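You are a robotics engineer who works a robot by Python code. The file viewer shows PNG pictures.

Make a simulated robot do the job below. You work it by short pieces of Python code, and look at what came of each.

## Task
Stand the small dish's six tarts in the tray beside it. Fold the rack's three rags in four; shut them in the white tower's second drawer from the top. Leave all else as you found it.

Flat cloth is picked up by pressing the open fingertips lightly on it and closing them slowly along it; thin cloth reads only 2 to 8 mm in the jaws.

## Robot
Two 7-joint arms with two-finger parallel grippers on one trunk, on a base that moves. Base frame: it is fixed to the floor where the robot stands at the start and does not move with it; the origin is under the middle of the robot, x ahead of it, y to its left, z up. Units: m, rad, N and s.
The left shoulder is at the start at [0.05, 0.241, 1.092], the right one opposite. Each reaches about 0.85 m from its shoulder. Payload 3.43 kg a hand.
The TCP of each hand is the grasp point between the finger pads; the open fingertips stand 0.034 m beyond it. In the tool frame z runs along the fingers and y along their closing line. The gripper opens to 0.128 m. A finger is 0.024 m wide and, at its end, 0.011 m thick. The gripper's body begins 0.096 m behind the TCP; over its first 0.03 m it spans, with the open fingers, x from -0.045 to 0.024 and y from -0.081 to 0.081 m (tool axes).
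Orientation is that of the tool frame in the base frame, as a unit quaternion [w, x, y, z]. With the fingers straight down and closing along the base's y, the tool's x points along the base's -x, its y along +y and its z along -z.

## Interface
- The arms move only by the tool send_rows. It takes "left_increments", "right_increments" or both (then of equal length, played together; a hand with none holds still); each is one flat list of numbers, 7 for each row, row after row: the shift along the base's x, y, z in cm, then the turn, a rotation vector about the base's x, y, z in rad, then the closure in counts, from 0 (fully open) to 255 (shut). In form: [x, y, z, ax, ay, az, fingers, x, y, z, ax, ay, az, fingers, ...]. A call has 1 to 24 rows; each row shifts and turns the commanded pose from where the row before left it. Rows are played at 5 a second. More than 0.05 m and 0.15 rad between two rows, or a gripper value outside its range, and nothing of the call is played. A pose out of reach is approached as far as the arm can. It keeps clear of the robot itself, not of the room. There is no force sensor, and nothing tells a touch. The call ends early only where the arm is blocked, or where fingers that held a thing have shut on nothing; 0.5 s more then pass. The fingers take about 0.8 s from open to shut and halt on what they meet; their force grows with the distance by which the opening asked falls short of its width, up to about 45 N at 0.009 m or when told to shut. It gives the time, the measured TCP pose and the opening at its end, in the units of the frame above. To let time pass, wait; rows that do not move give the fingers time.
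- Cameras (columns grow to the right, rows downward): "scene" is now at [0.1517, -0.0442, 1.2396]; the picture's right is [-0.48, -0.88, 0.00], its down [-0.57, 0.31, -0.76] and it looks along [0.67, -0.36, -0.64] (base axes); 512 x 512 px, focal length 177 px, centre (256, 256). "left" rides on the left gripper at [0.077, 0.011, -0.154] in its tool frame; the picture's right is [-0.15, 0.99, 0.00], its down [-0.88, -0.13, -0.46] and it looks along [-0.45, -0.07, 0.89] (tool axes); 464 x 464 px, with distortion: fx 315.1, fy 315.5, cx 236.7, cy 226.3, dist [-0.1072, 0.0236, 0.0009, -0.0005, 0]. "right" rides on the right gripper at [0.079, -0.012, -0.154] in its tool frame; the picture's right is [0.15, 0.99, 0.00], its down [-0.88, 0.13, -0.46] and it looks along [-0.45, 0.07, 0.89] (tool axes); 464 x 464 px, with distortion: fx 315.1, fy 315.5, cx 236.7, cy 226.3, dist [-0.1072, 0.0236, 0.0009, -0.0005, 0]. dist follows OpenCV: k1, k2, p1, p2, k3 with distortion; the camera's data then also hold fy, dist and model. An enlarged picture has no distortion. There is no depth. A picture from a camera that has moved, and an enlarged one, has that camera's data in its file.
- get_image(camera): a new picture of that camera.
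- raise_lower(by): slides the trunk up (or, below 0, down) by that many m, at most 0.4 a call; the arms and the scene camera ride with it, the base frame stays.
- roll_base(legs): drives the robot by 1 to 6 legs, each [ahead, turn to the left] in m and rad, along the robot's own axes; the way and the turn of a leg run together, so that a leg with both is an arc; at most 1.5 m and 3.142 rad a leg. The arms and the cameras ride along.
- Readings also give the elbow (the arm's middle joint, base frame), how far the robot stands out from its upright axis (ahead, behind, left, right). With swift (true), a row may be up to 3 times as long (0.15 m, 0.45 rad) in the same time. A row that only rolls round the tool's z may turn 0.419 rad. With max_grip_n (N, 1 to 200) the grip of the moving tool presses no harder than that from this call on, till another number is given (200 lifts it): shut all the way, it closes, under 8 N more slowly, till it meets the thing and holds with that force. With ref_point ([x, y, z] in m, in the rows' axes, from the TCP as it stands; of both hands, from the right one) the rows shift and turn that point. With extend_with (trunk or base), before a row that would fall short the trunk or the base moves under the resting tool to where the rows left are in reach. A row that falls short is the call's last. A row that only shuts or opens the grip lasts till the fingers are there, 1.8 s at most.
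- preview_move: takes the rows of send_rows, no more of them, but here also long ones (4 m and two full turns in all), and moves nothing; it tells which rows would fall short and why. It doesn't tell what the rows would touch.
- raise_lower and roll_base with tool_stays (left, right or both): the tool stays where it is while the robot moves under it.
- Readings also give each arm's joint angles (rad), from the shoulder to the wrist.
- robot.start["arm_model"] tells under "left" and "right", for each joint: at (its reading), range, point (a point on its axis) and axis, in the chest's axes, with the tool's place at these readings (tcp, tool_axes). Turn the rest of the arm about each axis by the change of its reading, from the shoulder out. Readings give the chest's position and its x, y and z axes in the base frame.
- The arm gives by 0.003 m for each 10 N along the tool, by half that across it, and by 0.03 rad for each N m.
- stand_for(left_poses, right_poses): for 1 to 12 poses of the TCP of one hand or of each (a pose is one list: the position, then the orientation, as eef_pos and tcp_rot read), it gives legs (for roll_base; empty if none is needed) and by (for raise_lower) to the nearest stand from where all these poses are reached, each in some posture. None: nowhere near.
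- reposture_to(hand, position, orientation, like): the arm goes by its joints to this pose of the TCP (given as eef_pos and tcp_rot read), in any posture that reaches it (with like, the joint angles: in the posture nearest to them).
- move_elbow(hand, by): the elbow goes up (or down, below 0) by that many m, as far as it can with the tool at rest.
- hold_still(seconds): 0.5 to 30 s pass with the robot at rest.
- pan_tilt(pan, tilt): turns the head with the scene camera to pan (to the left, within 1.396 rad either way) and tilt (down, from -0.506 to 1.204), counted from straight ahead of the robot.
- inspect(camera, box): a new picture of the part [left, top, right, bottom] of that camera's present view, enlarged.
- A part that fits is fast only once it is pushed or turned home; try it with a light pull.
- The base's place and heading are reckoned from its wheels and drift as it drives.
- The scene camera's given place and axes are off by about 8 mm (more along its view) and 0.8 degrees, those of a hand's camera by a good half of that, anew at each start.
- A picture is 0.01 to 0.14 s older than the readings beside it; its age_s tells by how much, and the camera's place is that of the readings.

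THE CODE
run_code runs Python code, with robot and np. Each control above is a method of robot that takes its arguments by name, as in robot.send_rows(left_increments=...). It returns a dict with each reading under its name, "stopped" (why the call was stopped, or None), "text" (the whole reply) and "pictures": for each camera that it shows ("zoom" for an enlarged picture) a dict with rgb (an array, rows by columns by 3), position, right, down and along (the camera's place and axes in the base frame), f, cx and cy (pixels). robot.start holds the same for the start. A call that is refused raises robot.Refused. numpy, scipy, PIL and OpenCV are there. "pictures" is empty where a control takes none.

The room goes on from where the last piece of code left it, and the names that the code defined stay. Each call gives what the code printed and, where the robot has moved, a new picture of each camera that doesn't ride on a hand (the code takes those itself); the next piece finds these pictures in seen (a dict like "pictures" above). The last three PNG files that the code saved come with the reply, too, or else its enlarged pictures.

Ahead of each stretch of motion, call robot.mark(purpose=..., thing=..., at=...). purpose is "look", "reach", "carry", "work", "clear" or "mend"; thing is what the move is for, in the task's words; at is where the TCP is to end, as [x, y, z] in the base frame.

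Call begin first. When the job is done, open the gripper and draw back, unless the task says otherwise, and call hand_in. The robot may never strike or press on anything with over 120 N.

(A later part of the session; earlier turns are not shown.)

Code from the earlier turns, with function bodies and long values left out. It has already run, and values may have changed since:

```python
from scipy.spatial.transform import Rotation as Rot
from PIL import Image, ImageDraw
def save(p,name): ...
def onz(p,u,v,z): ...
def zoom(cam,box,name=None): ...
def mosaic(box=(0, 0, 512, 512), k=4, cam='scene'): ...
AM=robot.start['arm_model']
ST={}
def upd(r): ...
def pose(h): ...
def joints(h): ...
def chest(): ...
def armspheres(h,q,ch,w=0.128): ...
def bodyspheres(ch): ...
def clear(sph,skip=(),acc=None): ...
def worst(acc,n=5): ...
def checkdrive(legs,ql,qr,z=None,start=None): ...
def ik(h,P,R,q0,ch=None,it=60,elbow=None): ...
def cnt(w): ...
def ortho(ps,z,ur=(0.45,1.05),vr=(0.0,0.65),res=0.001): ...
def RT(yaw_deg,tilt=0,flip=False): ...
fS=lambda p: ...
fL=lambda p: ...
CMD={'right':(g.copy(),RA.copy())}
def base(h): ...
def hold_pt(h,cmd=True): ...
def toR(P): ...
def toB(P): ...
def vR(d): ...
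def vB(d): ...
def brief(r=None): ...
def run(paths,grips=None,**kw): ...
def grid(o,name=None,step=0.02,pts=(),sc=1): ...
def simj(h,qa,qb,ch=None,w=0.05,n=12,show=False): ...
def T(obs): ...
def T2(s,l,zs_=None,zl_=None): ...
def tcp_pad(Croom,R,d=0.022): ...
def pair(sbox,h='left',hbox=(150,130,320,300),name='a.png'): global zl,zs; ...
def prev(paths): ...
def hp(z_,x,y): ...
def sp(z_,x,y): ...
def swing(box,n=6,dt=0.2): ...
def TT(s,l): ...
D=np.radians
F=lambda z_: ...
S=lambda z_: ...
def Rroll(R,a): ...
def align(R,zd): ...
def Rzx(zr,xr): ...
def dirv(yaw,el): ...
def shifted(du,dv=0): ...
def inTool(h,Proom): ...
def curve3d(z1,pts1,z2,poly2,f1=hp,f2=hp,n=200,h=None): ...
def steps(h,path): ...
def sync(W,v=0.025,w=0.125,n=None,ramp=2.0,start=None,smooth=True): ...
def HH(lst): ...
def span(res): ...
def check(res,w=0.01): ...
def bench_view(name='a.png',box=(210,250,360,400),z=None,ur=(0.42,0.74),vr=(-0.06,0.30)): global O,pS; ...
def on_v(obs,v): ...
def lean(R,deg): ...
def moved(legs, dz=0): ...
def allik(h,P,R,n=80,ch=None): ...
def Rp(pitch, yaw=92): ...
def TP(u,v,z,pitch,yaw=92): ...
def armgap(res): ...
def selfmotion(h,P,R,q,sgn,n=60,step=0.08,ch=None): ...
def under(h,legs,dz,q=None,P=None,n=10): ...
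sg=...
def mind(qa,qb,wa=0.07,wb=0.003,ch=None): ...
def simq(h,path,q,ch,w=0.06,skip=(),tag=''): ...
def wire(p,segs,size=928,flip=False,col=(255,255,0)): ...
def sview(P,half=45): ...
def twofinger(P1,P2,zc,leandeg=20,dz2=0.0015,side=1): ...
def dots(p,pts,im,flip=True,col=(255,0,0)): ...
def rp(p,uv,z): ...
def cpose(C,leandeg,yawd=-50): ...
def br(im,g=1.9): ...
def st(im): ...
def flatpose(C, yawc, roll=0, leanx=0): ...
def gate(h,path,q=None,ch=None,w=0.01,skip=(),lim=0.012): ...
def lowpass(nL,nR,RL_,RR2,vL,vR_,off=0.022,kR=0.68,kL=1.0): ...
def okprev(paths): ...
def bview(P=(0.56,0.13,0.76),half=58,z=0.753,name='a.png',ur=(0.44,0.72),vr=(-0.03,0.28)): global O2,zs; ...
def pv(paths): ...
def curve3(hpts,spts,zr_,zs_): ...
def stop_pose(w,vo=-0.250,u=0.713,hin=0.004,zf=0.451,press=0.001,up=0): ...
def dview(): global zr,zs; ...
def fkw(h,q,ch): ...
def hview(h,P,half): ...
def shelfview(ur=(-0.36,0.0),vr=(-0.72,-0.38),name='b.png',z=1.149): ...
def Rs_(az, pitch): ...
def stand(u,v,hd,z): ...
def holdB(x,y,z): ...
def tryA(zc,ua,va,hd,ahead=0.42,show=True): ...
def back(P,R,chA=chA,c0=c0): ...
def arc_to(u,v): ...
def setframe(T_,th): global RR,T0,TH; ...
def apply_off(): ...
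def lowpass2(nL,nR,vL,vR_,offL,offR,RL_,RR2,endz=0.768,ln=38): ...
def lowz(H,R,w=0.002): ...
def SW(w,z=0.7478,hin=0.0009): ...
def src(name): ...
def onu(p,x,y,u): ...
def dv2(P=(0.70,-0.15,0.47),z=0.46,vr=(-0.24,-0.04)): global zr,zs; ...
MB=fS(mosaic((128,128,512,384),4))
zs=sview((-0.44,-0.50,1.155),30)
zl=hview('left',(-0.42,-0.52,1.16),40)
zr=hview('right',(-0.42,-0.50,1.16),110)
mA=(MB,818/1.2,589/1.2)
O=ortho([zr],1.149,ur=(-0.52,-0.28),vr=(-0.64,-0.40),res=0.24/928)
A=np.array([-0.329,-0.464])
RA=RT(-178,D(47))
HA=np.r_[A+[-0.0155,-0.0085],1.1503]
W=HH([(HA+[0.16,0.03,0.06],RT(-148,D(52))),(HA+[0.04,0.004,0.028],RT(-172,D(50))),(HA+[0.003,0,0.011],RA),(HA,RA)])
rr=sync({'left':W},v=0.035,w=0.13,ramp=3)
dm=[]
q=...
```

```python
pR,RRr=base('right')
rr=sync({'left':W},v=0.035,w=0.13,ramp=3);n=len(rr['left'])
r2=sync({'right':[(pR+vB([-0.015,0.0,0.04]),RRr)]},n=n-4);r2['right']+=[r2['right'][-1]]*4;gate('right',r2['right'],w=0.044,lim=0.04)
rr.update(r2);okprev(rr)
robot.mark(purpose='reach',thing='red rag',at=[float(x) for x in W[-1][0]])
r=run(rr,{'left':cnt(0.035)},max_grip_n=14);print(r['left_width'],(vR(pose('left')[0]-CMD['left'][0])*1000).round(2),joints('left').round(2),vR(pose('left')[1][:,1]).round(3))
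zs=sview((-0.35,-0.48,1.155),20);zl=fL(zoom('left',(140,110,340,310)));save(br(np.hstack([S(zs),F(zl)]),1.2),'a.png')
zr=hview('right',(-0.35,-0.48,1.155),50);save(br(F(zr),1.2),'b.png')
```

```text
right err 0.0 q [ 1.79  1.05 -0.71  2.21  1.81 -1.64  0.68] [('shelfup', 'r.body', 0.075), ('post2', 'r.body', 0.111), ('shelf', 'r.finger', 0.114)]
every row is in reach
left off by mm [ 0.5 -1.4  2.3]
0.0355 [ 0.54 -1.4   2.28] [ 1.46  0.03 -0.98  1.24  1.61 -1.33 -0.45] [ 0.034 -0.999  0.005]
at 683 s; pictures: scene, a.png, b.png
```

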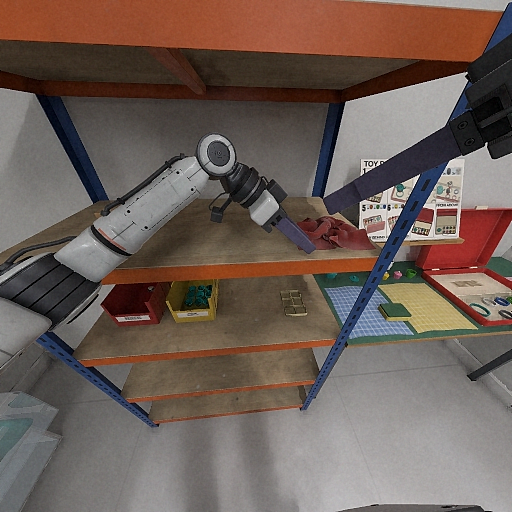

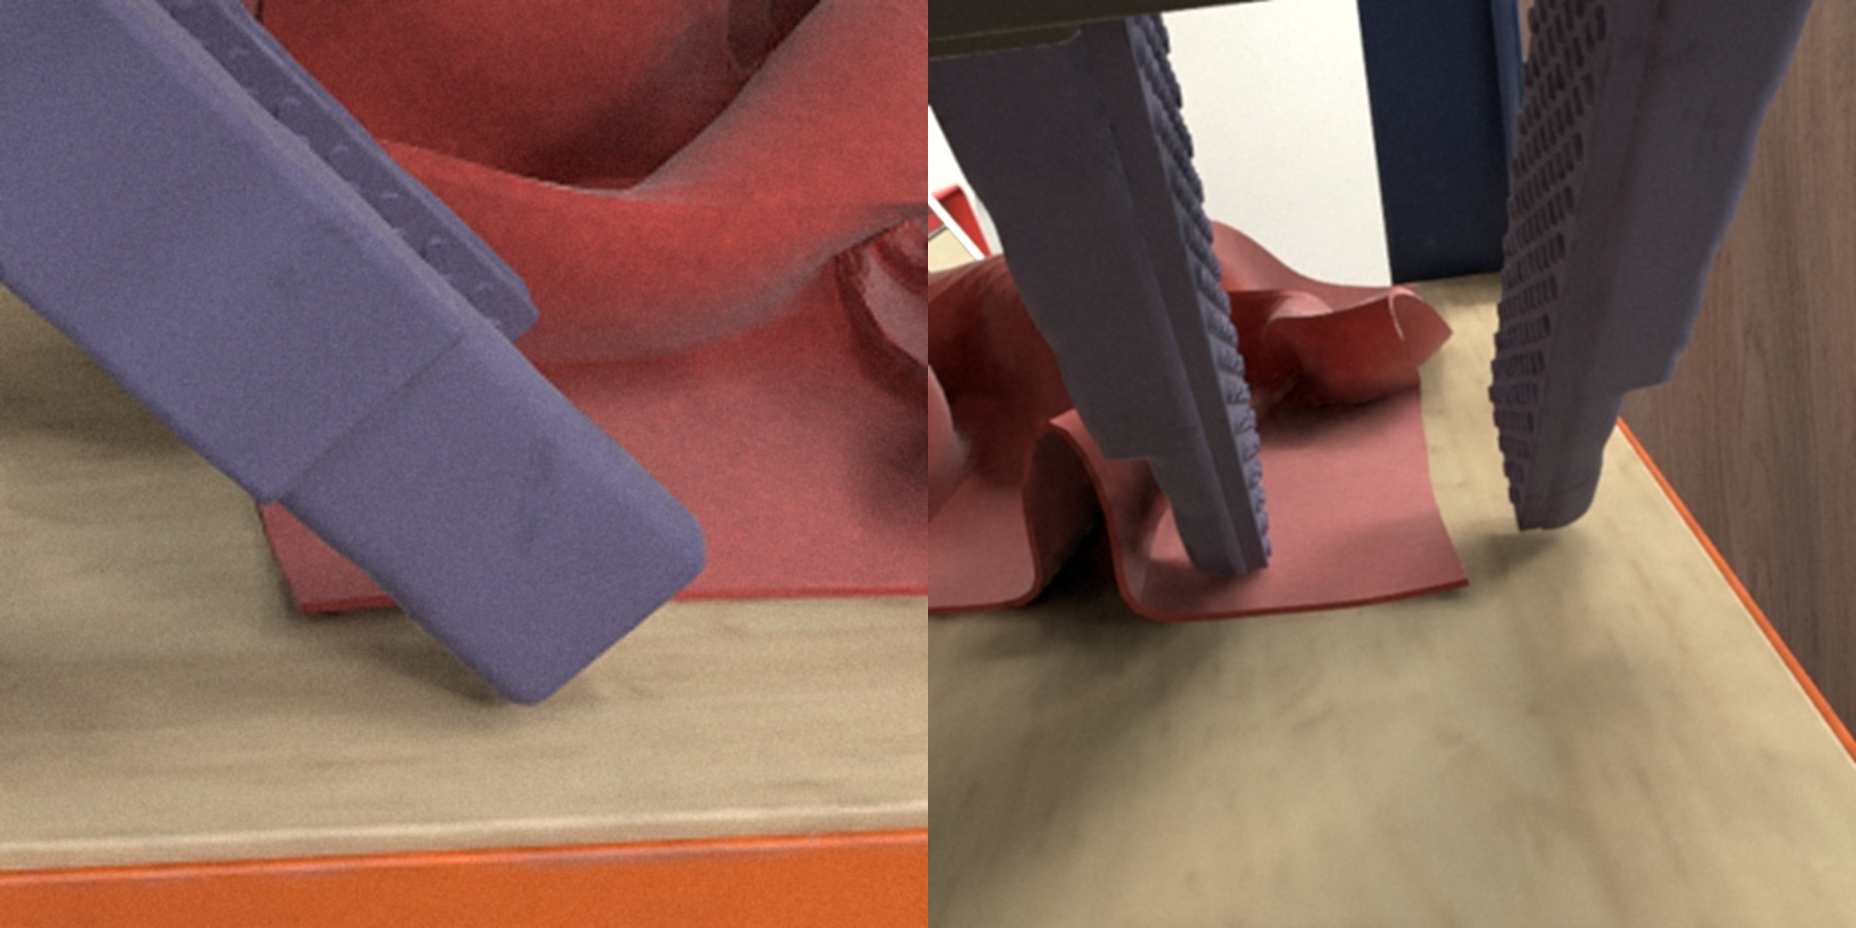

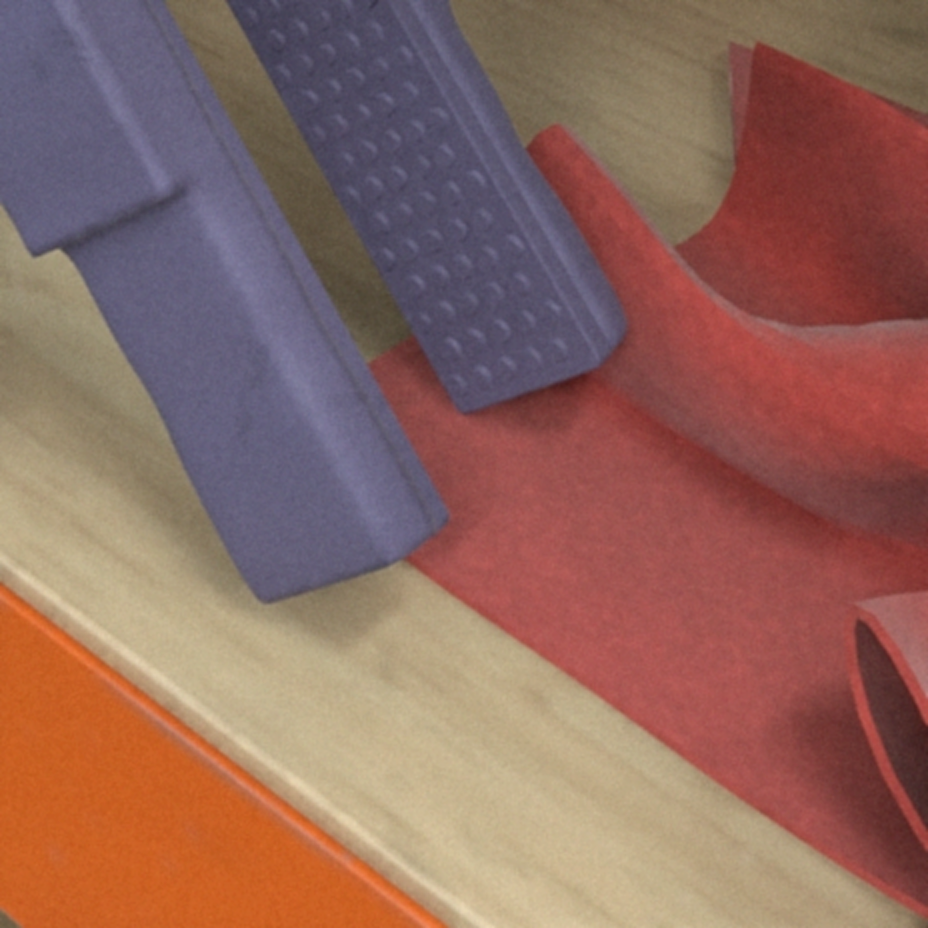

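```python
RA2=Rot.from_rotvec(vB([-0.02,0,0])).as_matrix()@RA
ws=[0.035,0.029,0.023,0.017,0.011,0.005]
P=HH([(HA+[0,-(0.035-w)/2*0.8,-0.0002],RA2) for w in ws])
r=run({'left':P},{'left':[cnt(0.029),cnt(0.023),cnt(0.017),cnt(0.013),255,255]},max_grip_n=14)
if r['left_width']>0.006: r=run({'left':[base('left')]},{'left':255})
print(r['left_width'],r['stopped'],hold_pt('left'))
zs=sview((-0.35,-0.48,1.155),20);zl=fL(zoom('left',(170,130,310,270)));save(br(np.hstack([S(zs),F(zl)]),1.3),'a.png')
zr=hview('right',(-0.35,-0.48,1.155),50);save(br(F(zr),1.2),'b.png')
```

```text
left off by mm [-0.6 -0.5  2.3]
left off by mm [ 0.  -0.8  2.5]
0.0024 None [-0.3445 -0.4845  1.1501]
at 686 s; pictures: scene, a.png, b.png
```

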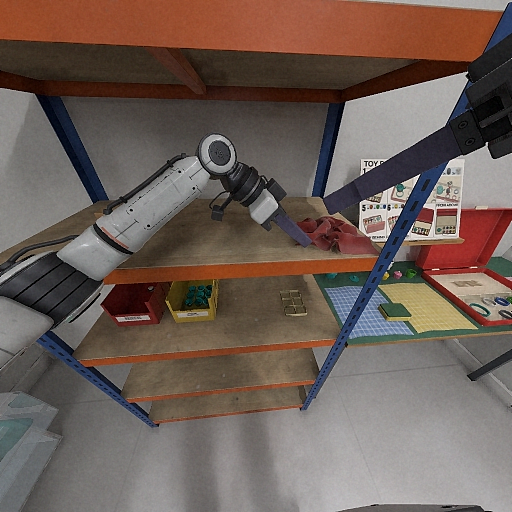

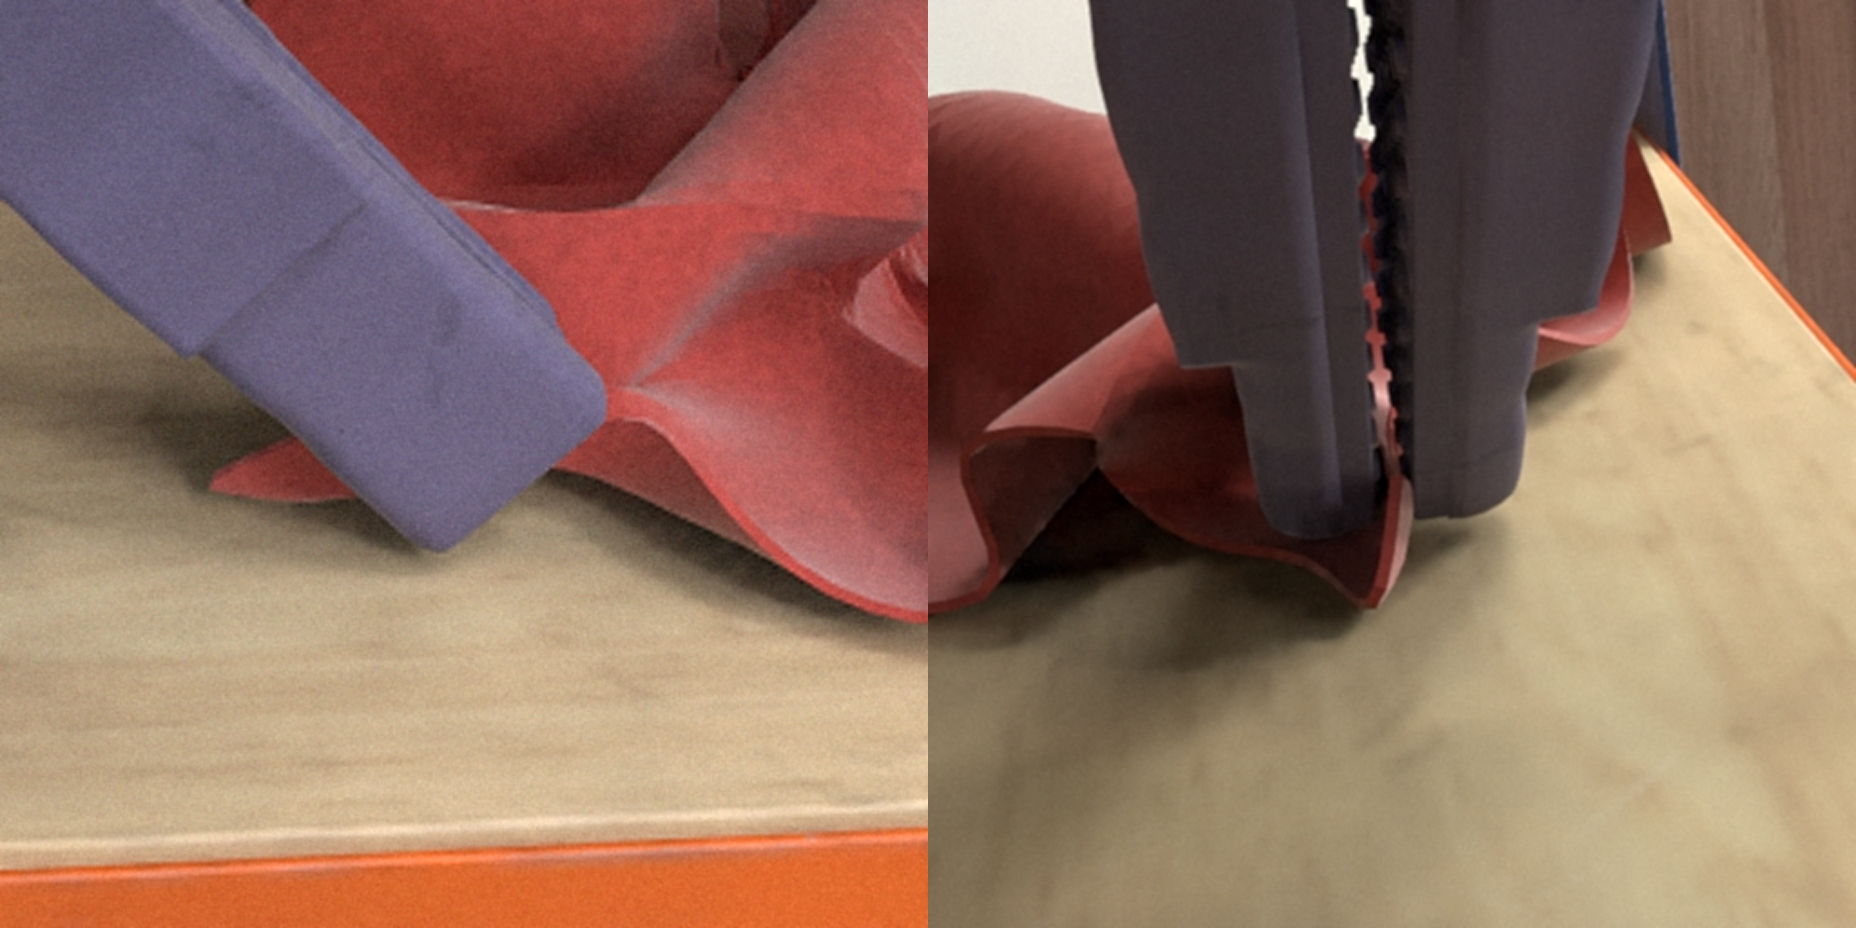

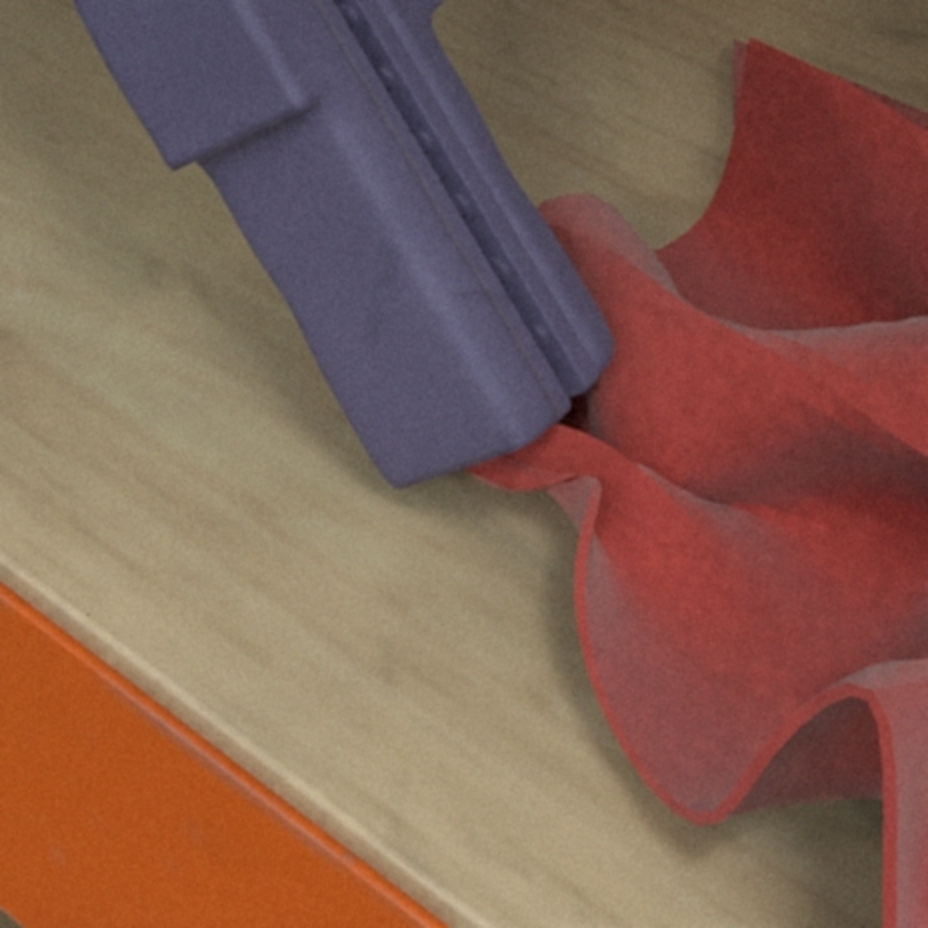

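```python
H0=hold_pt('left')
W=HH([(H0+[0.005,0.0,0.014],RA),(np.array([-0.30,-0.497,1.178]),RT(-176,D(50))),(np.array([-0.21,-0.522,1.18]),RT(-170,D(52)))])
rr=sync({'left':W},v=0.02,w=0.13,ramp=3);ql=gate('left',rr['left'],w=0.003,skip=[('shelf','finger')],lim=0.03);okprev(rr)
W2=HH([(np.array([-0.06,-0.555,1.18]),RT(-162,D(52)))]);simq('left',sync({'left':W2},start={'left':W[-1]})['left'],ql,chest(),0.003,skip=[('shelf','finger')])
robot.mark(purpose='work',thing='red rag: draw the front edge open',at=[float(x) for x in W2[-1][0]])
r=run(rr);print(r['left_width'],r['stopped'],joints('left').round(2))
zs=sview((-0.36,-0.52,1.155),52);zr=hview('right',(-0.36,-0.52,1.16),120);save(br(np.hstack([S(zs),F(zr)]),1.2),'a.png')
def shelfv2(ur,vr=(-0.72,-0.38),z=1.149,name='b.png',ps=None):
    M=fS(mosaic((160,190,416,318),4))
    O=ortho([M] if ps is None else ps,z,ur=ur,vr=vr,res=0.0004);g=np.ascontiguousarray(np.rot90(O['rgb'],-1)[::-1,::-1])
    im=Image.fromarray(br(g,1.2));d=ImageDraw.Draw(im)
    for u in np.arange(np.ceil(ur[0]/0.02),ur[1]/0.02)*0.02:
        x=(ur[1]-u)/0.0004;d.text((x-14,2),f'{u:.2f}',fill=(255,255,0))
        for v in np.arange(np.ceil(vr[0]/0.02),vr[1]/0.02)*0.02:
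            y=(v-vr[0])/0.0004;d.ellipse([x-1,y-1,x+1,y+1],fill=(0,0,255));d.text((2,y-5),f'{v:.2f}',fill=(255,255,0))
    im.save(name);return M
M=shelfv2((-0.56,-0.16))
```

```text
left err 0.0 q [ 1.4   0.34 -0.85  1.35  1.68 -1.38 -0.49] [('shelfup', 'l.wrist', 0.046), ('shelfup', 'l.fore', 0.053), ('shelf', 'l.cam', 0.059)]
every row is in reach
 left err 0.0 q [ 1.36  0.59 -0.75  1.31  1.75 -1.47 -0.62] elb [ 0.23 -0.26  1.19] [('tartbox', 'l.body', 0.031), ('tartbox', 'l.finger', 0.042), ('shelfup', 'l.wrist', 0.052), ('shelfup', 'l.fore', 0.059)]
0.0024 None [ 1.4   0.34 -0.85  1.35  1.68 -1.38 -0.49]
at 688 s; pictures: scene, a.png, b.png
```

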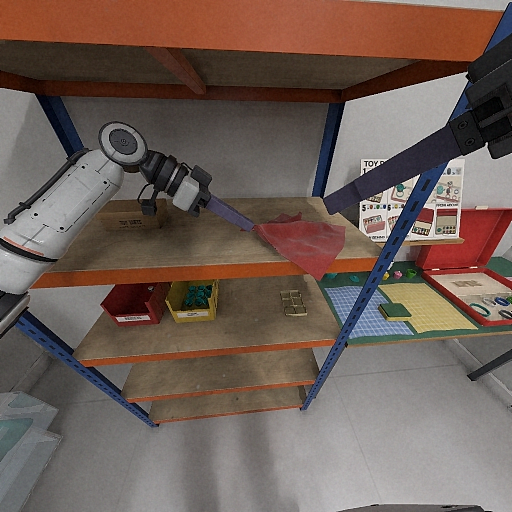

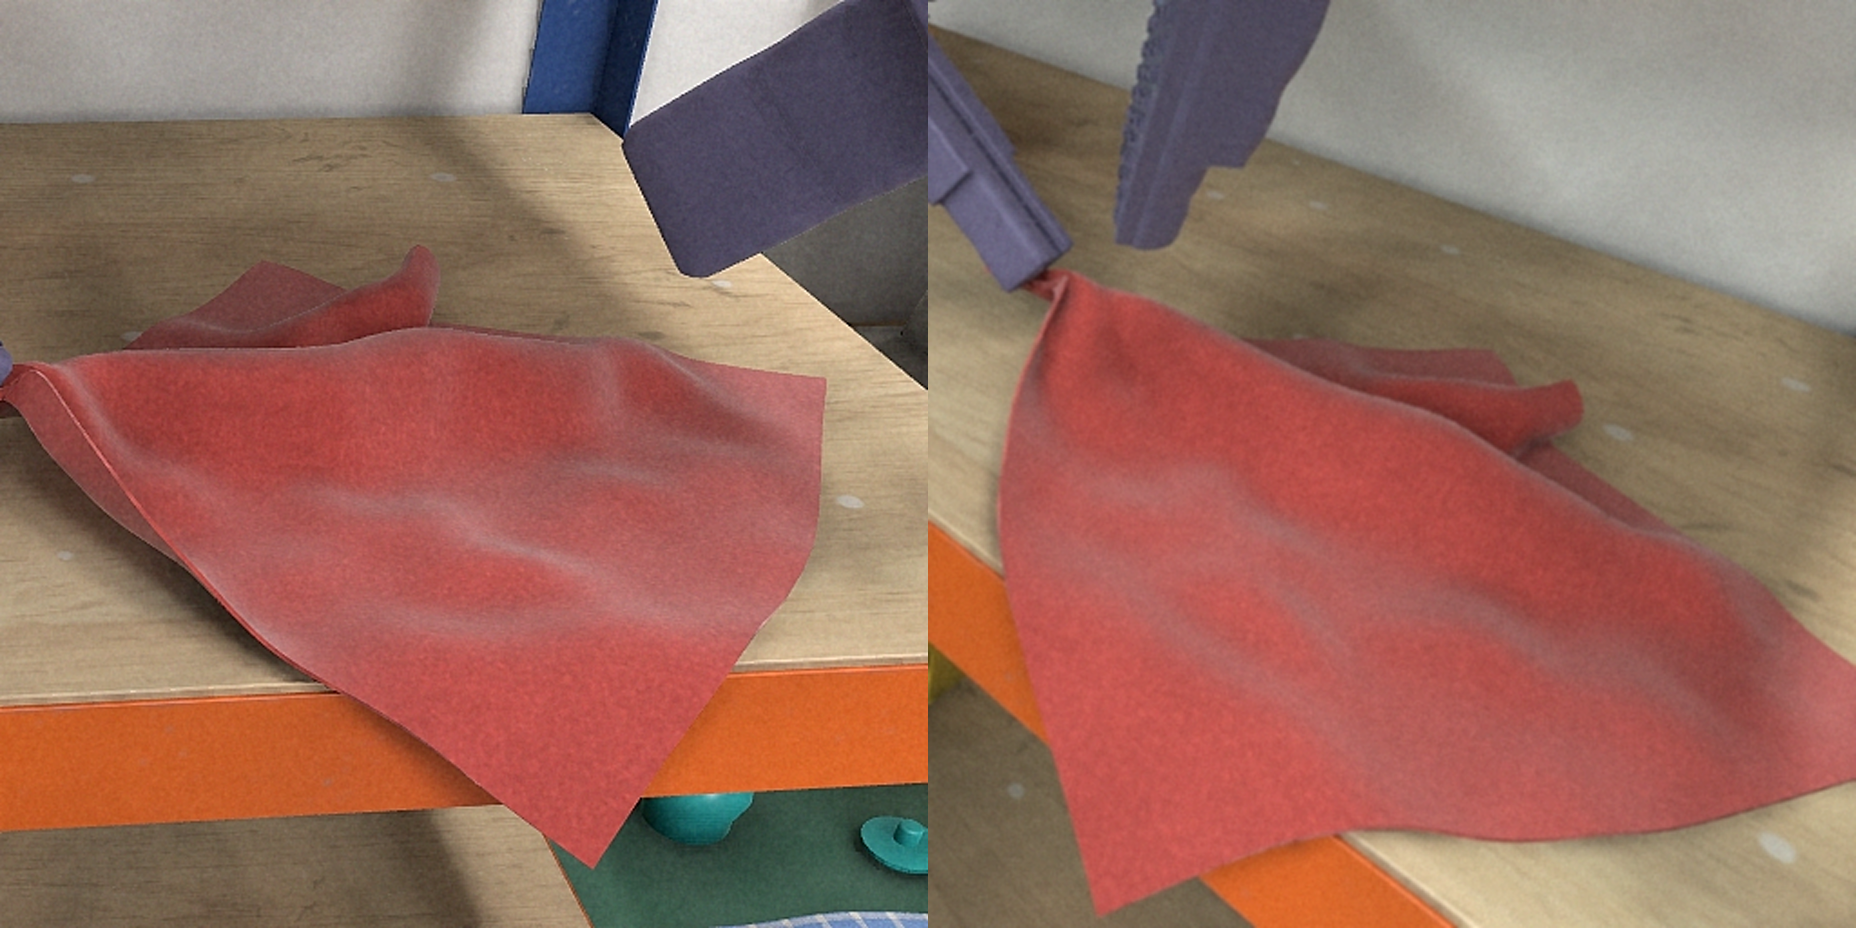

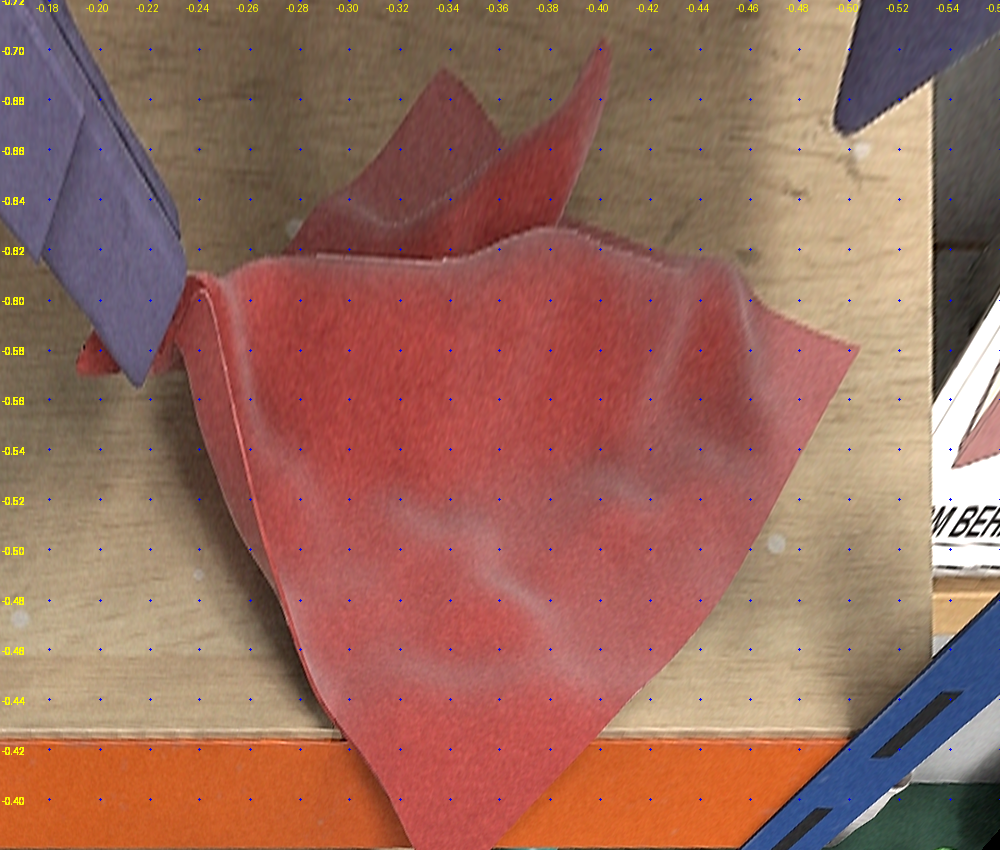

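```python
B=T([sp(zs,596,868),hp(zr,1102-928,917)]);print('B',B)
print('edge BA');curve3([(1085,825),(1060,760),(1030,670),(1003,575),(1003,450)],[(596,868),(500,803),(420,742),(335,687),(270,650),(200,578),(130,495),(70,405),(35,367)],zr,zs)
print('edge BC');curve3([(1200,877),(1270,850),(1340,833),(1450,835),(1700,825)],[(596,868),(640,800),(690,730),(738,662),(790,595),(817,535),(826,378)],zr,zs)
print('C',toR(onz(*sp(zs,826,378),1.149)),'A hold',hold_pt('left'))
print(toR(ST['chest position']),[toR(p).round(3) for p in ik('right',*pose('right'),joints('right'),chest())[2]])
print(np.array(AM['right']['range']).round(2).tolist());print(src('under'));print(src('allik'));print(src('mind'))
```

```text
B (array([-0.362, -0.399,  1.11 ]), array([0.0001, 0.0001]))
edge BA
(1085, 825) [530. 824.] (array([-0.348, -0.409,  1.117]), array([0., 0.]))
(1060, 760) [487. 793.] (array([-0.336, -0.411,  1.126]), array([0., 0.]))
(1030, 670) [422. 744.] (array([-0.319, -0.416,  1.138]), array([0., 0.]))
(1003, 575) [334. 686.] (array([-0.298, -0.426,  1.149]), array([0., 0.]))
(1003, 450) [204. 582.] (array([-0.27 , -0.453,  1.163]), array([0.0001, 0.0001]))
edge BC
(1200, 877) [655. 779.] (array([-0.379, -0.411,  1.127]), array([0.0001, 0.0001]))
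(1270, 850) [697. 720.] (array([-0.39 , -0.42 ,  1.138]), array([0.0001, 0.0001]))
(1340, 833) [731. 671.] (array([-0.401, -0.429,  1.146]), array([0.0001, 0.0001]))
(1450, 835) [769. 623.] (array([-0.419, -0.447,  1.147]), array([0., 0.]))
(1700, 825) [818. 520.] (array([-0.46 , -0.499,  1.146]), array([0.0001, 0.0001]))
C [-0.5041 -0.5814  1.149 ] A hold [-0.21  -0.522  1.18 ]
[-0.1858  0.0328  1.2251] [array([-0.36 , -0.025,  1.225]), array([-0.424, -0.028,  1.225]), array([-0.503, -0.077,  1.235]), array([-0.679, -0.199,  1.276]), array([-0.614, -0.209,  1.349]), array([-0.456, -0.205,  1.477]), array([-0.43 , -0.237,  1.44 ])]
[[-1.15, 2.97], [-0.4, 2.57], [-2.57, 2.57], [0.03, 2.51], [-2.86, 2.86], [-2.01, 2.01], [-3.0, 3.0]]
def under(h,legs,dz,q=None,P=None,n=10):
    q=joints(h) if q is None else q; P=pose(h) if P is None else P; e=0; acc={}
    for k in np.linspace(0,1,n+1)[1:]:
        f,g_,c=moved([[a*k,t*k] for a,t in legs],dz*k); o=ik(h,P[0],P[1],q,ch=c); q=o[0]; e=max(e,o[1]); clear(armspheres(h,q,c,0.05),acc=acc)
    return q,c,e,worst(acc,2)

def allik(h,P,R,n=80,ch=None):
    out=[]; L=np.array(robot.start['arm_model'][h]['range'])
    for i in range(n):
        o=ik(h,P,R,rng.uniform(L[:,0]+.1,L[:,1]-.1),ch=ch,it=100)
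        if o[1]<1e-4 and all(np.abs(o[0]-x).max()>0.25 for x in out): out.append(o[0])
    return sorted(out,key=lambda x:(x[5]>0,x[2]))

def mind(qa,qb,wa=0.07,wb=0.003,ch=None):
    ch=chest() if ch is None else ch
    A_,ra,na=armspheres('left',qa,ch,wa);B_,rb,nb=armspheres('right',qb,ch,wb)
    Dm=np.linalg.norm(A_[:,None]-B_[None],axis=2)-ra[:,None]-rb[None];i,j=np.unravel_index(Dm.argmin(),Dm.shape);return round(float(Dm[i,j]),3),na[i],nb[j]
at 688 s; pictures: none, as the robot has not moved
```

```python
Ct=np.array([-0.357,-0.411,1.131])
print(src('Rs_') if False else '', vR(Rs_(-85,20)[:,0]).round(2),vR(Rs_(-85,20)[:,1]).round(2),vR(Rs_(-85,20)[:,2]).round(2), vR(RT(-10,D(48))[:,1]).round(2))
Lr=np.array(AM['right']['range'])
def bodyclear(h,q,ch,w=0.05):
    A_,ra,na=armspheres(h,q,ch,w);B_,rb,nb=bodyspheres(ch);Dm=np.linalg.norm(A_[:,None]-B_[None],axis=2)-ra[:,None]-rb[None]
    k=[i for i,n in enumerate(na) if 'upper' not in n];Dm=Dm[k];i,j=np.unravel_index(Dm.argmin(),Dm.shape);return round(float(Dm[i,j]),3),na[k[i]],nb[j]
for legs in ([[0,0]],[[-0.09,0]],[[-0.11,-0.2]]):
    ql,c,e,wv=under('left',legs,0);print('LEGS',legs,ql.round(2),round(e,4),wv)
    p0=fkw('right',joints('right'),c)
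    for az,pt in[(-85,0),(-85,15),(-85,30),(-75,0),(-75,15),(-75,30)]:
        R=Rs_(az,pt);P=tcp_pad(Ct,R,0.034)
        rr=sync({'right':[(P-0.04*R[:,2],R),(P,R)]},start={'right':p0},v=0.035,w=0.14)
        q=joints('right');me=0;bm=(9,)
        for x in rr['right']:
            q,e,pts=ik('right',*x,q,c);me=max(me,e);bm=min(bm,bodyclear('right',q,c))
        print(az,pt,len(rr['right']),round(me,4),q.round(2),toR(pts[3]).round(2),bm)
```

```text
[-1.   -0.09 -0.  ] [ 0.03 -0.34 -0.94] [ 0.08 -0.94  0.34] [0.17 0.98 0.  ]
LEGS [[0, 0]] [ 1.4   0.34 -0.85  1.35  1.68 -1.38 -0.49] 0.0 [('shelf', 'l.finger', 0.029), ('shelfup', 'l.wrist', 0.051)]
-85 0 14 0.1719 [ 1.7   0.64 -2.55  2.49 -0.59 -1.99  0.59] [-0.59 -0.29  1.24] (-0.014, 'r.wrist', 'chest')
-85 15 16 0.1695 [ 2.33 -0.38 -2.55  2.49  0.84 -1.99  1.63] [-0.29 -0.24  1.41] (-0.007, 'r.wrist', 'chest')
-85 30 17 0.228 [ 2.42 -0.38 -2.55  2.49  0.85 -1.99  1.66] [-0.29 -0.22  1.43] (0.002, 'r.fore', 'chest')
-75 0 15 0.1824 [ 0.86  1.3  -1.63  2.49 -1.01 -1.1   0.37] [-0.71 -0.12  1.16] (0.092, 'r.body', 'chest')
-75 15 16 0.1863 [ 0.73  1.24 -1.64  2.49 -1.29 -1.28  0.38] [-0.71 -0.12  1.13] (0.095, 'r.body', 'chest')
-75 30 17 0.1717 [ 0.64  1.13 -1.61  2.33 -1.57 -1.39  0.49] [-0.69 -0.13  1.1 ] (0.082, 'r.wrist', 'chest')
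LEGS [[-0.09, 0]] [ 1.57  0.1  -0.85  0.69  1.7  -1.44 -0.88] 0.0 [('shelf', 'l.finger', 0.029), ('shelfup', 'l.wrist', 0.051)]
-85 0 14 0.1185 [ 1.13  1.03 -1.57  2.49 -0.44 -1.43  0.05] [-0.68 -0.11  1.15] (0.054, 'r.wrist', 'chest')
-85 15 16 0.1346 [ 0.9   0.99 -1.55  2.35 -0.94 -1.39  0.18] [-0.67 -0.1   1.11] (0.038, 'r.wrist', 'chest')
-85 30 17 0.1423 [ 0.83  0.91 -1.59  2.11 -1.31 -1.45  0.38] [-0.65 -0.1   1.09] (0.031, 'r.wrist', 'chest')
-75 0 15 0.1169 [ 1.22  1.24 -1.64  2.49 -0.47 -1.08  0.17] [-0.71 -0.06  1.18] (0.103, 'r.body', 'chest')
-75 15 16 0.1346 [ 0.95  1.16 -1.59  2.34 -1.01 -1.14  0.4 ] [-0.7  -0.07  1.14] (0.101, 'r.body', 'chest')
-75 30 17 0.1418 [ 0.85  1.03 -1.6   2.11 -1.4  -1.28  0.61] [-0.68 -0.08  1.11] (0.101, 'r.wrist', 'chest')
LEGS [[-0.11, -0.2]] [ 1.48  0.4  -0.81  0.95  1.68 -1.43 -0.74] 0.0 [('shelf', 'l.finger', 0.029), ('shelfup', 'l.wrist', 0.051)]
-85 0 15 0.085 [ 1.31  0.8  -1.66  2.28 -0.35 -1.26  0.09] [-0.67 -0.06  1.16] (0.067, 'r.wrist', 'chest')
-85 15 16 0.1142 [ 1.06  0.77 -1.61  2.14 -0.85 -1.22  0.24] [-0.66 -0.04  1.11] (0.06, 'r.wrist', 'chest')
-85 30 17 0.1279 [ 0.96  0.68 -1.62  1.9  -1.26 -1.28  0.48] [-0.64 -0.05  1.08] (0.053, 'r.wrist', 'chest')
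-75 0 15 0.0855 [ 1.4   0.95 -1.74  2.26 -0.41 -0.94  0.21] [-0.69 -0.02  1.19] (0.098, 'r.body', 'chest')
-75 15 16 0.1155 [ 1.11  0.89 -1.64  2.12 -0.95 -0.98  0.44] [-0.68 -0.02  1.13] (0.096, 'r.wrist', 'chest')
-75 30 17 0.1299 [ 0.98  0.78 -1.62  1.89 -1.38 -1.12  0.71] [-0.66 -0.03  1.09] (0.088, 'r.wrist', 'chest')
at 688 s; pictures: none, as the robot has not moved
```

```python
for legs in ([[-0.09,0]],[[-0.12,-0.2]],[[-0.14,-0.3]],[[-0.15,-0.4]]):
    ql,c,e,wv=under('left',legs,0);print('LEGS',legs,ql.round(2),round(e,4),wv,toR(c[0]).round(3))
    for az,pt in[(-85,-20),(-85,0),(-85,20),(-75,0),(-75,20)]:
        R=Rs_(az,pt);P=tcp_pad(Ct,R,0.034)
        o=ik('right',P,R,np.array([1.3,0.8,-1.6,2.2,-0.4,-1.2,0.1]),c,it=200);o2=ik('right',P-0.03*R[:,2],R,o[0],c,it=200)
        print('  ',az,pt,o[0].round(2),round(o[1],4),toR(o[2][3]).round(2),'pre',o2[0][3].round(2),round(o2[1],4),bodyclear('right',o2[0],c))
```

```text
LEGS [[-0.09, 0]] [ 1.57  0.1  -0.85  0.69  1.7  -1.44 -0.88] 0.0 [('shelf', 'l.finger', 0.029), ('shelfup', 'l.wrist', 0.051)] [-0.19   0.123  1.225]
   -85 -20 [ 1.64  1.03 -1.65  2.49  0.36 -1.42 -0.01] 0.0081 [-0.68 -0.13  1.24] pre 2.49 0.042 (0.087, 'r.wrist', 'chest')
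   -85 0 [ 1.16  1.03 -1.6   2.49 -0.44 -1.43  0.06] 0.0033 [-0.68 -0.11  1.16] pre 2.49 0.0358 (0.086, 'r.wrist', 'chest')
   -85 20 [ 1.02  0.96 -1.74  2.27 -1.04 -1.48  0.29] 0.0 [-0.66 -0.11  1.12] pre 2.33 0.0 (0.128, 'r.wrist', 'chest')
   -75 0 [ 1.23  1.24 -1.66  2.49 -0.48 -1.08  0.17] 0.0005 [-0.71 -0.06  1.18] pre 2.49 0.0322 (0.125, 'r.wrist', 'chest')
   -75 20 [ 1.02  1.11 -1.73  2.27 -1.14 -1.23  0.49] 0.0 [-0.69 -0.08  1.14] pre 2.32 0.0 (0.156, 'r.wrist', 'chest')
LEGS [[-0.12, -0.2]] [ 1.51  0.37 -0.81  0.87  1.68 -1.44 -0.78] 0.0 [('shelf', 'l.finger', 0.029), ('shelfup', 'l.wrist', 0.051)] [-0.18   0.153  1.225]
   -85 -20 [ 1.52  0.78 -1.52  2.24  0.36 -1.25 -0.16] 0.0 [-0.66 -0.06  1.21] pre 2.34 0.0 (0.104, 'r.wrist', 'chest')
   -85 0 [ 1.28  0.79 -1.62  2.24 -0.34 -1.23  0.08] 0.0 [-0.66 -0.05  1.16] pre 2.35 0.0 (0.103, 'r.wrist', 'chest')
   -85 20 [ 1.09  0.73 -1.68  2.03 -0.97 -1.25  0.36] 0.0 [-0.65 -0.04  1.11] pre 2.1 0.0 (0.162, 'r.wrist', 'chest')
   -75 0 [ 1.31  0.94 -1.63  2.23 -0.39 -0.9   0.15] 0.0 [-0.69 -0.01  1.17] pre 2.33 0.0 (0.137, 'r.wrist', 'chest')
   -75 20 [ 1.09  0.84 -1.66  2.02 -1.1  -1.02  0.56] 0.0 [-0.67 -0.02  1.12] pre 2.09 0.0 (0.189, 'r.wrist', 'chest')
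LEGS [[-0.14, -0.3]] [ 1.49  0.48 -0.79  0.9   1.67 -1.44 -0.77] 0.0 [('shelf', 'l.finger', 0.029), ('shelfup', 'l.wrist', 0.051)] [-0.172  0.172  1.225]
   -85 -20 [ 1.55  0.65 -1.55  2.08  0.38 -1.13 -0.19] 0.0 [-0.65 -0.02  1.22] pre 2.19 0.0 (0.13, 'r.wrist', 'chest')
   -85 0 [ 1.31  0.66 -1.62  2.09 -0.32 -1.1   0.08] 0.0 [-0.65 -0.01  1.16] pre 2.2 0.0 (0.128, 'r.wrist', 'chest')
   -85 20 [ 1.12  0.6  -1.66  1.88 -0.97 -1.13  0.41] 0.0 [-0.63 -0.01  1.11] pre 1.96 0.0 (0.184, 'r.wrist', 'chest')
   -75 0 [ 1.34  0.79 -1.62  2.06 -0.37 -0.79  0.16] 0.0 [-0.67  0.02  1.17] pre 2.17 0.0 (0.161, 'r.wrist', 'chest')
   -75 20 [ 1.11  0.7  -1.63  1.86 -1.12 -0.9   0.63] 0.0 [-0.65  0.01  1.11] pre 1.94 0.0 (0.208, 'r.fore', 'chest')
LEGS [[-0.15, -0.4]] [ 1.45  0.62 -0.76  1.    1.67 -1.44 -0.71] 0.0 [('shelf', 'l.finger', 0.029), ('shelfup', 'l.wrist', 0.051)] [-0.164  0.18   1.225]
   -85 -20 [ 1.57  0.52 -1.57  1.95  0.41 -1.02 -0.22] 0.0 [-0.63  0.    1.22] pre 2.06 0.0 (0.147, 'r.wrist', 'chest')
   -85 0 [ 1.33  0.55 -1.62  1.96 -0.3  -0.99  0.09] 0.0 [-0.63  0.02  1.16] pre 2.08 0.0 (0.144, 'r.wrist', 'chest')
   -85 20 [ 1.14  0.48 -1.65  1.76 -0.98 -1.04  0.47] 0.0 [-0.61  0.02  1.1 ] pre 1.85 0.0 (0.19, 'r.fore', 'chest')
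   -75 0 [ 1.35  0.65 -1.62  1.93 -0.36 -0.69  0.17] 0.0 [-0.66  0.04  1.17] pre 2.04 0.0 (0.178, 'r.wrist', 'chest')
   -75 20 [ 1.12  0.57 -1.6   1.73 -1.17 -0.81  0.7 ] 0.0 [-0.63  0.04  1.11] pre 1.81 0.0 (0.212, 'r.fore', 'chest')
at 688 s; pictures: none, as the robot has not moved
```

```python
legs=[[-0.125,-0.2]]
ql,c,e,wv=under('left',legs,0);print(ql.round(2),e,wv);checkdrive(legs,joints('left'),joints('right'))
RG=Rs_(-83,20);Ct=np.array([-0.355,-0.4045,1.1315]);PG=tcp_pad(Ct,RG,0.034)
qG=ik('right',PG-0.045*RG[:,2],RG,np.array([1.09,0.73,-1.68,2.03,-0.97,-1.25,0.36]),c,it=200)[0];print(qG.round(2))
q0=joints('right');simj('right',q0,qG,ch=c,show=True,w=0.056)
print([bodyclear('right',q0+s*(qG-q0),c) for s in np.linspace(0,1,7)],[mind(ql,q0+s*(qG-q0),0.003,0.056,c)[0] for s in np.linspace(0,1,7)])
```

```text
[ 1.52  0.35 -0.82  0.82  1.68 -1.44 -0.81] 1.6770725490525197e-09 [('shelf', 'l.finger', 0.029), ('shelfup', 'l.wrist', 0.051)]
end [-0.1791  0.158 ] -98.62923866004961 [('shelf', 'l.finger', 0.029), ('shelfup', 'l.wrist', 0.052), ('shelfup', 'l.fore', 0.059), ('shelf', 'l.fore', 0.062), ('shelf', 'l.cam', 0.068)]
[ 1.03  0.81 -1.74  2.14 -1.08 -1.29  0.38]
0.0 [-0.413 -0.18   1.32 ] [-0.709  0.029  1.276]
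0.09 [-0.435 -0.237  1.302] [-0.706  0.018  1.265]
0.18 [-0.459 -0.286  1.28 ] [-0.703  0.009  1.252]
0.27 [-0.481 -0.325  1.258] [-0.7    0.     1.238]
0.36 [-0.499 -0.355  1.236] [-0.696 -0.007  1.224]
0.45 [-0.509 -0.377  1.216] [-0.693 -0.013  1.208]
0.55 [-0.51  -0.392  1.197] [-0.688 -0.017  1.192]
0.64 [-0.5   -0.398  1.18 ] [-0.684 -0.02   1.175]
0.73 [-0.48  -0.397  1.163] [-0.679 -0.021  1.158]
0.82 [-0.449 -0.386  1.144] [-0.674 -0.02   1.14 ]
0.91 [-0.409 -0.364  1.125] [-0.669 -0.018  1.123]
1.0 [-0.364 -0.331  1.104] [-0.664 -0.014  1.106]
right joint path [('shelf', 'r.finger', -0.012), ('post2', 'r.finger', -0.005), ('shelf', 'r.body', 0.096), ('post2', 'r.body', 0.108), ('shelf', 'r.wrist', 0.128)]
[(0.123, 'r.body', 'head'), (0.165, 'r.wrist', 'head'), (0.181, 'r.wrist', 'chest'), (0.175, 'r.wrist', 'chest'), (0.169, 'r.wrist', 'chest'), (0.163, 'r.wrist', 'chest'), (0.157, 'r.wrist', 'chest')] [0.315, 0.286, 0.268, 0.258, 0.252, 0.232, 0.209]
at 688 s; pictures: none, as the robot has not moved
```

```python
def Rroll(az,pt,roll): # roll=0: y level (camera under the hand), roll=90: +y finger underneath
    R=Rs_(az,pt);return R@Rot.from_euler('z',D(sg*(90-roll))).as_matrix()
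p0=fkw('right',q0,c);print(vR(p0[1][:,2]).round(2),vR(p0[1][:,1]).round(2))
for sg in(1,-1): print(sg,vR(Rroll(-64,-42,0)[:,1]).round(2))
sg=1 if vR((Rs_(-64,-42)@Rot.from_euler('z',D(90)).as_matrix())[:,1])[0]>0 else -1
def WRpath(PG,RG):
    return [(toB([-0.415,-0.265,1.265]),Rroll(-55,-28,35)),(toB([-0.405,-0.325,1.17]),Rroll(-64,-4,72)),(PG-0.045*RG[:,2],RG)]
rr=sync({'right':WRpath(PG,RG)},start={'right':p0},v=0.03,w=0.135);print(len(rr['right']))
q=q0.copy();acc={}
for x in rr['right']:
    qn,e,pts=ik('right',*x,q,c);clear(armspheres('right',qn,c,0.056),acc=acc);print(qn.round(2),round(e,4),toR(pts[3]).round(2),round(abs(qn-q).max(),2));q=qn
print(worst(acc))
```

```text
[ 0.33 -0.67 -0.66] [0.9  0.44 0.  ]
1 [ 0.9   0.44 -0.  ]
-1 [-0.9  -0.44 -0.  ]
17
[ 1.77  1.06 -0.7   2.22  1.8  -1.63  0.64] 0.0 [-0.71  0.03  1.27] 0.04
[ 1.71  1.08 -0.69  2.23  1.75 -1.56  0.5 ] 0.0 [-0.71  0.03  1.26] 0.13
[ 1.62  1.12 -0.68  2.24  1.7  -1.46  0.32] 0.0 [-0.72  0.04  1.25] 0.18
[ 1.52  1.15 -0.68  2.25  1.66 -1.35  0.14] 0.0 [-0.72  0.05  1.23] 0.18
[ 1.43  1.18 -0.68  2.25  1.63 -1.24 -0.05] 0.0 [-0.72  0.06  1.22] 0.19
[ 1.34  1.2  -0.68  2.24  1.61 -1.12 -0.24] 0.0 [-0.73  0.07  1.21] 0.2
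[ 1.26  1.23 -0.7   2.28  1.5  -1.   -0.33] 0.0 [-0.73  0.07  1.2 ] 0.12
[ 1.17  1.25 -0.74  2.33  1.3  -0.86 -0.36] 0.0 [-0.73  0.08  1.2 ] 0.19
[ 1.07  1.26 -0.78  2.36  1.06 -0.73 -0.35] 0.0 [-0.73  0.09  1.19] 0.24
[ 0.94  1.25 -0.81  2.37  0.77 -0.61 -0.32] 0.0 [-0.73  0.09  1.17] 0.29
[ 0.79  1.21 -0.8   2.36  0.46 -0.52 -0.27] 0.0 [-0.72  0.09  1.15] 0.31
[ 0.61  1.13 -0.73  2.35  0.13 -0.51 -0.2 ] 0.0 [-0.71  0.09  1.12] 0.34
[ 0.44  0.98 -0.68  2.34 -0.2  -0.57 -0.19] 0.0 [-0.69  0.09  1.07] 0.32
[ 0.31  0.81 -0.66  2.3  -0.5  -0.59 -0.2 ] 0.0 [-0.65  0.1   1.02] 0.31
[ 0.18  0.63 -0.64  2.24 -0.84 -0.55 -0.19] 0.0 [-0.61  0.11  0.97] 0.33
[ 0.09  0.49 -0.6   2.17 -1.14 -0.48 -0.11] 0.0 [-0.56  0.13  0.95] 0.3
[ 0.06  0.44 -0.59  2.14 -1.26 -0.46 -0.06] 0.0 [-0.55  0.13  0.94] 0.12
[('shelf', 'r.finger', 0.051), ('post2', 'r.finger', 0.128), ('post2', 'r.body', 0.157), ('shelf', 'r.body', 0.175), ('post2', 'r.cam', 0.181)]
at 688 s; pictures: none, as the robot has not moved
```

```python
robot.mark(purpose='reach',thing='red rag: second corner',at=[float(x) for x in PG])
PL0=pose('left')
r=upd(robot.roll_base(legs=legs,tool_stays='left'));CMD.clear();brief(r);print(vR(pose('left')[0]-PL0[0])*1000)
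zs=sview((-0.35,-0.43,1.14),26);zr=hview('right',(-0.35,-0.43,1.14),60);save(br(np.hstack([S(zs),F(zr)]),1.2),'a.png')
rr=sync({'right':WRpath(PG,RG)},v=0.03,w=0.135);prev(rr)
```

```text
stopped: None  t 691.5
left tcp [-0.1927 -0.5181  1.2055] hold [-0.2113 -0.5214  1.1793] z-axis [-0.776 -0.136 -0.616] y-axis [ 0.173 -0.985 -0.   ] w 0.0024 elbow [ 0.094 -0.235  1.221] q [ 1.51  0.34 -0.79  0.82  1.65 -1.45 -0.81]
right tcp [-0.4136 -0.1777  1.3206] hold [-0.4061 -0.1932  1.2933] z-axis [ 0.329 -0.673 -0.663] y-axis [ 0.898  0.44  -0.001] w 0.0444 elbow [-0.709  0.03   1.276] q [ 1.79  1.05 -0.7   2.22  1.81 -1.65  0.68]
base uv [-0.1793  0.1578] head -98.7 chest z 1.2251 out [0.71, 0.28, 0.4, 0.58]
[-1.2494  1.3487 -0.6   ]
every row is in reach
at 692 s; pictures: scene, a.png
```

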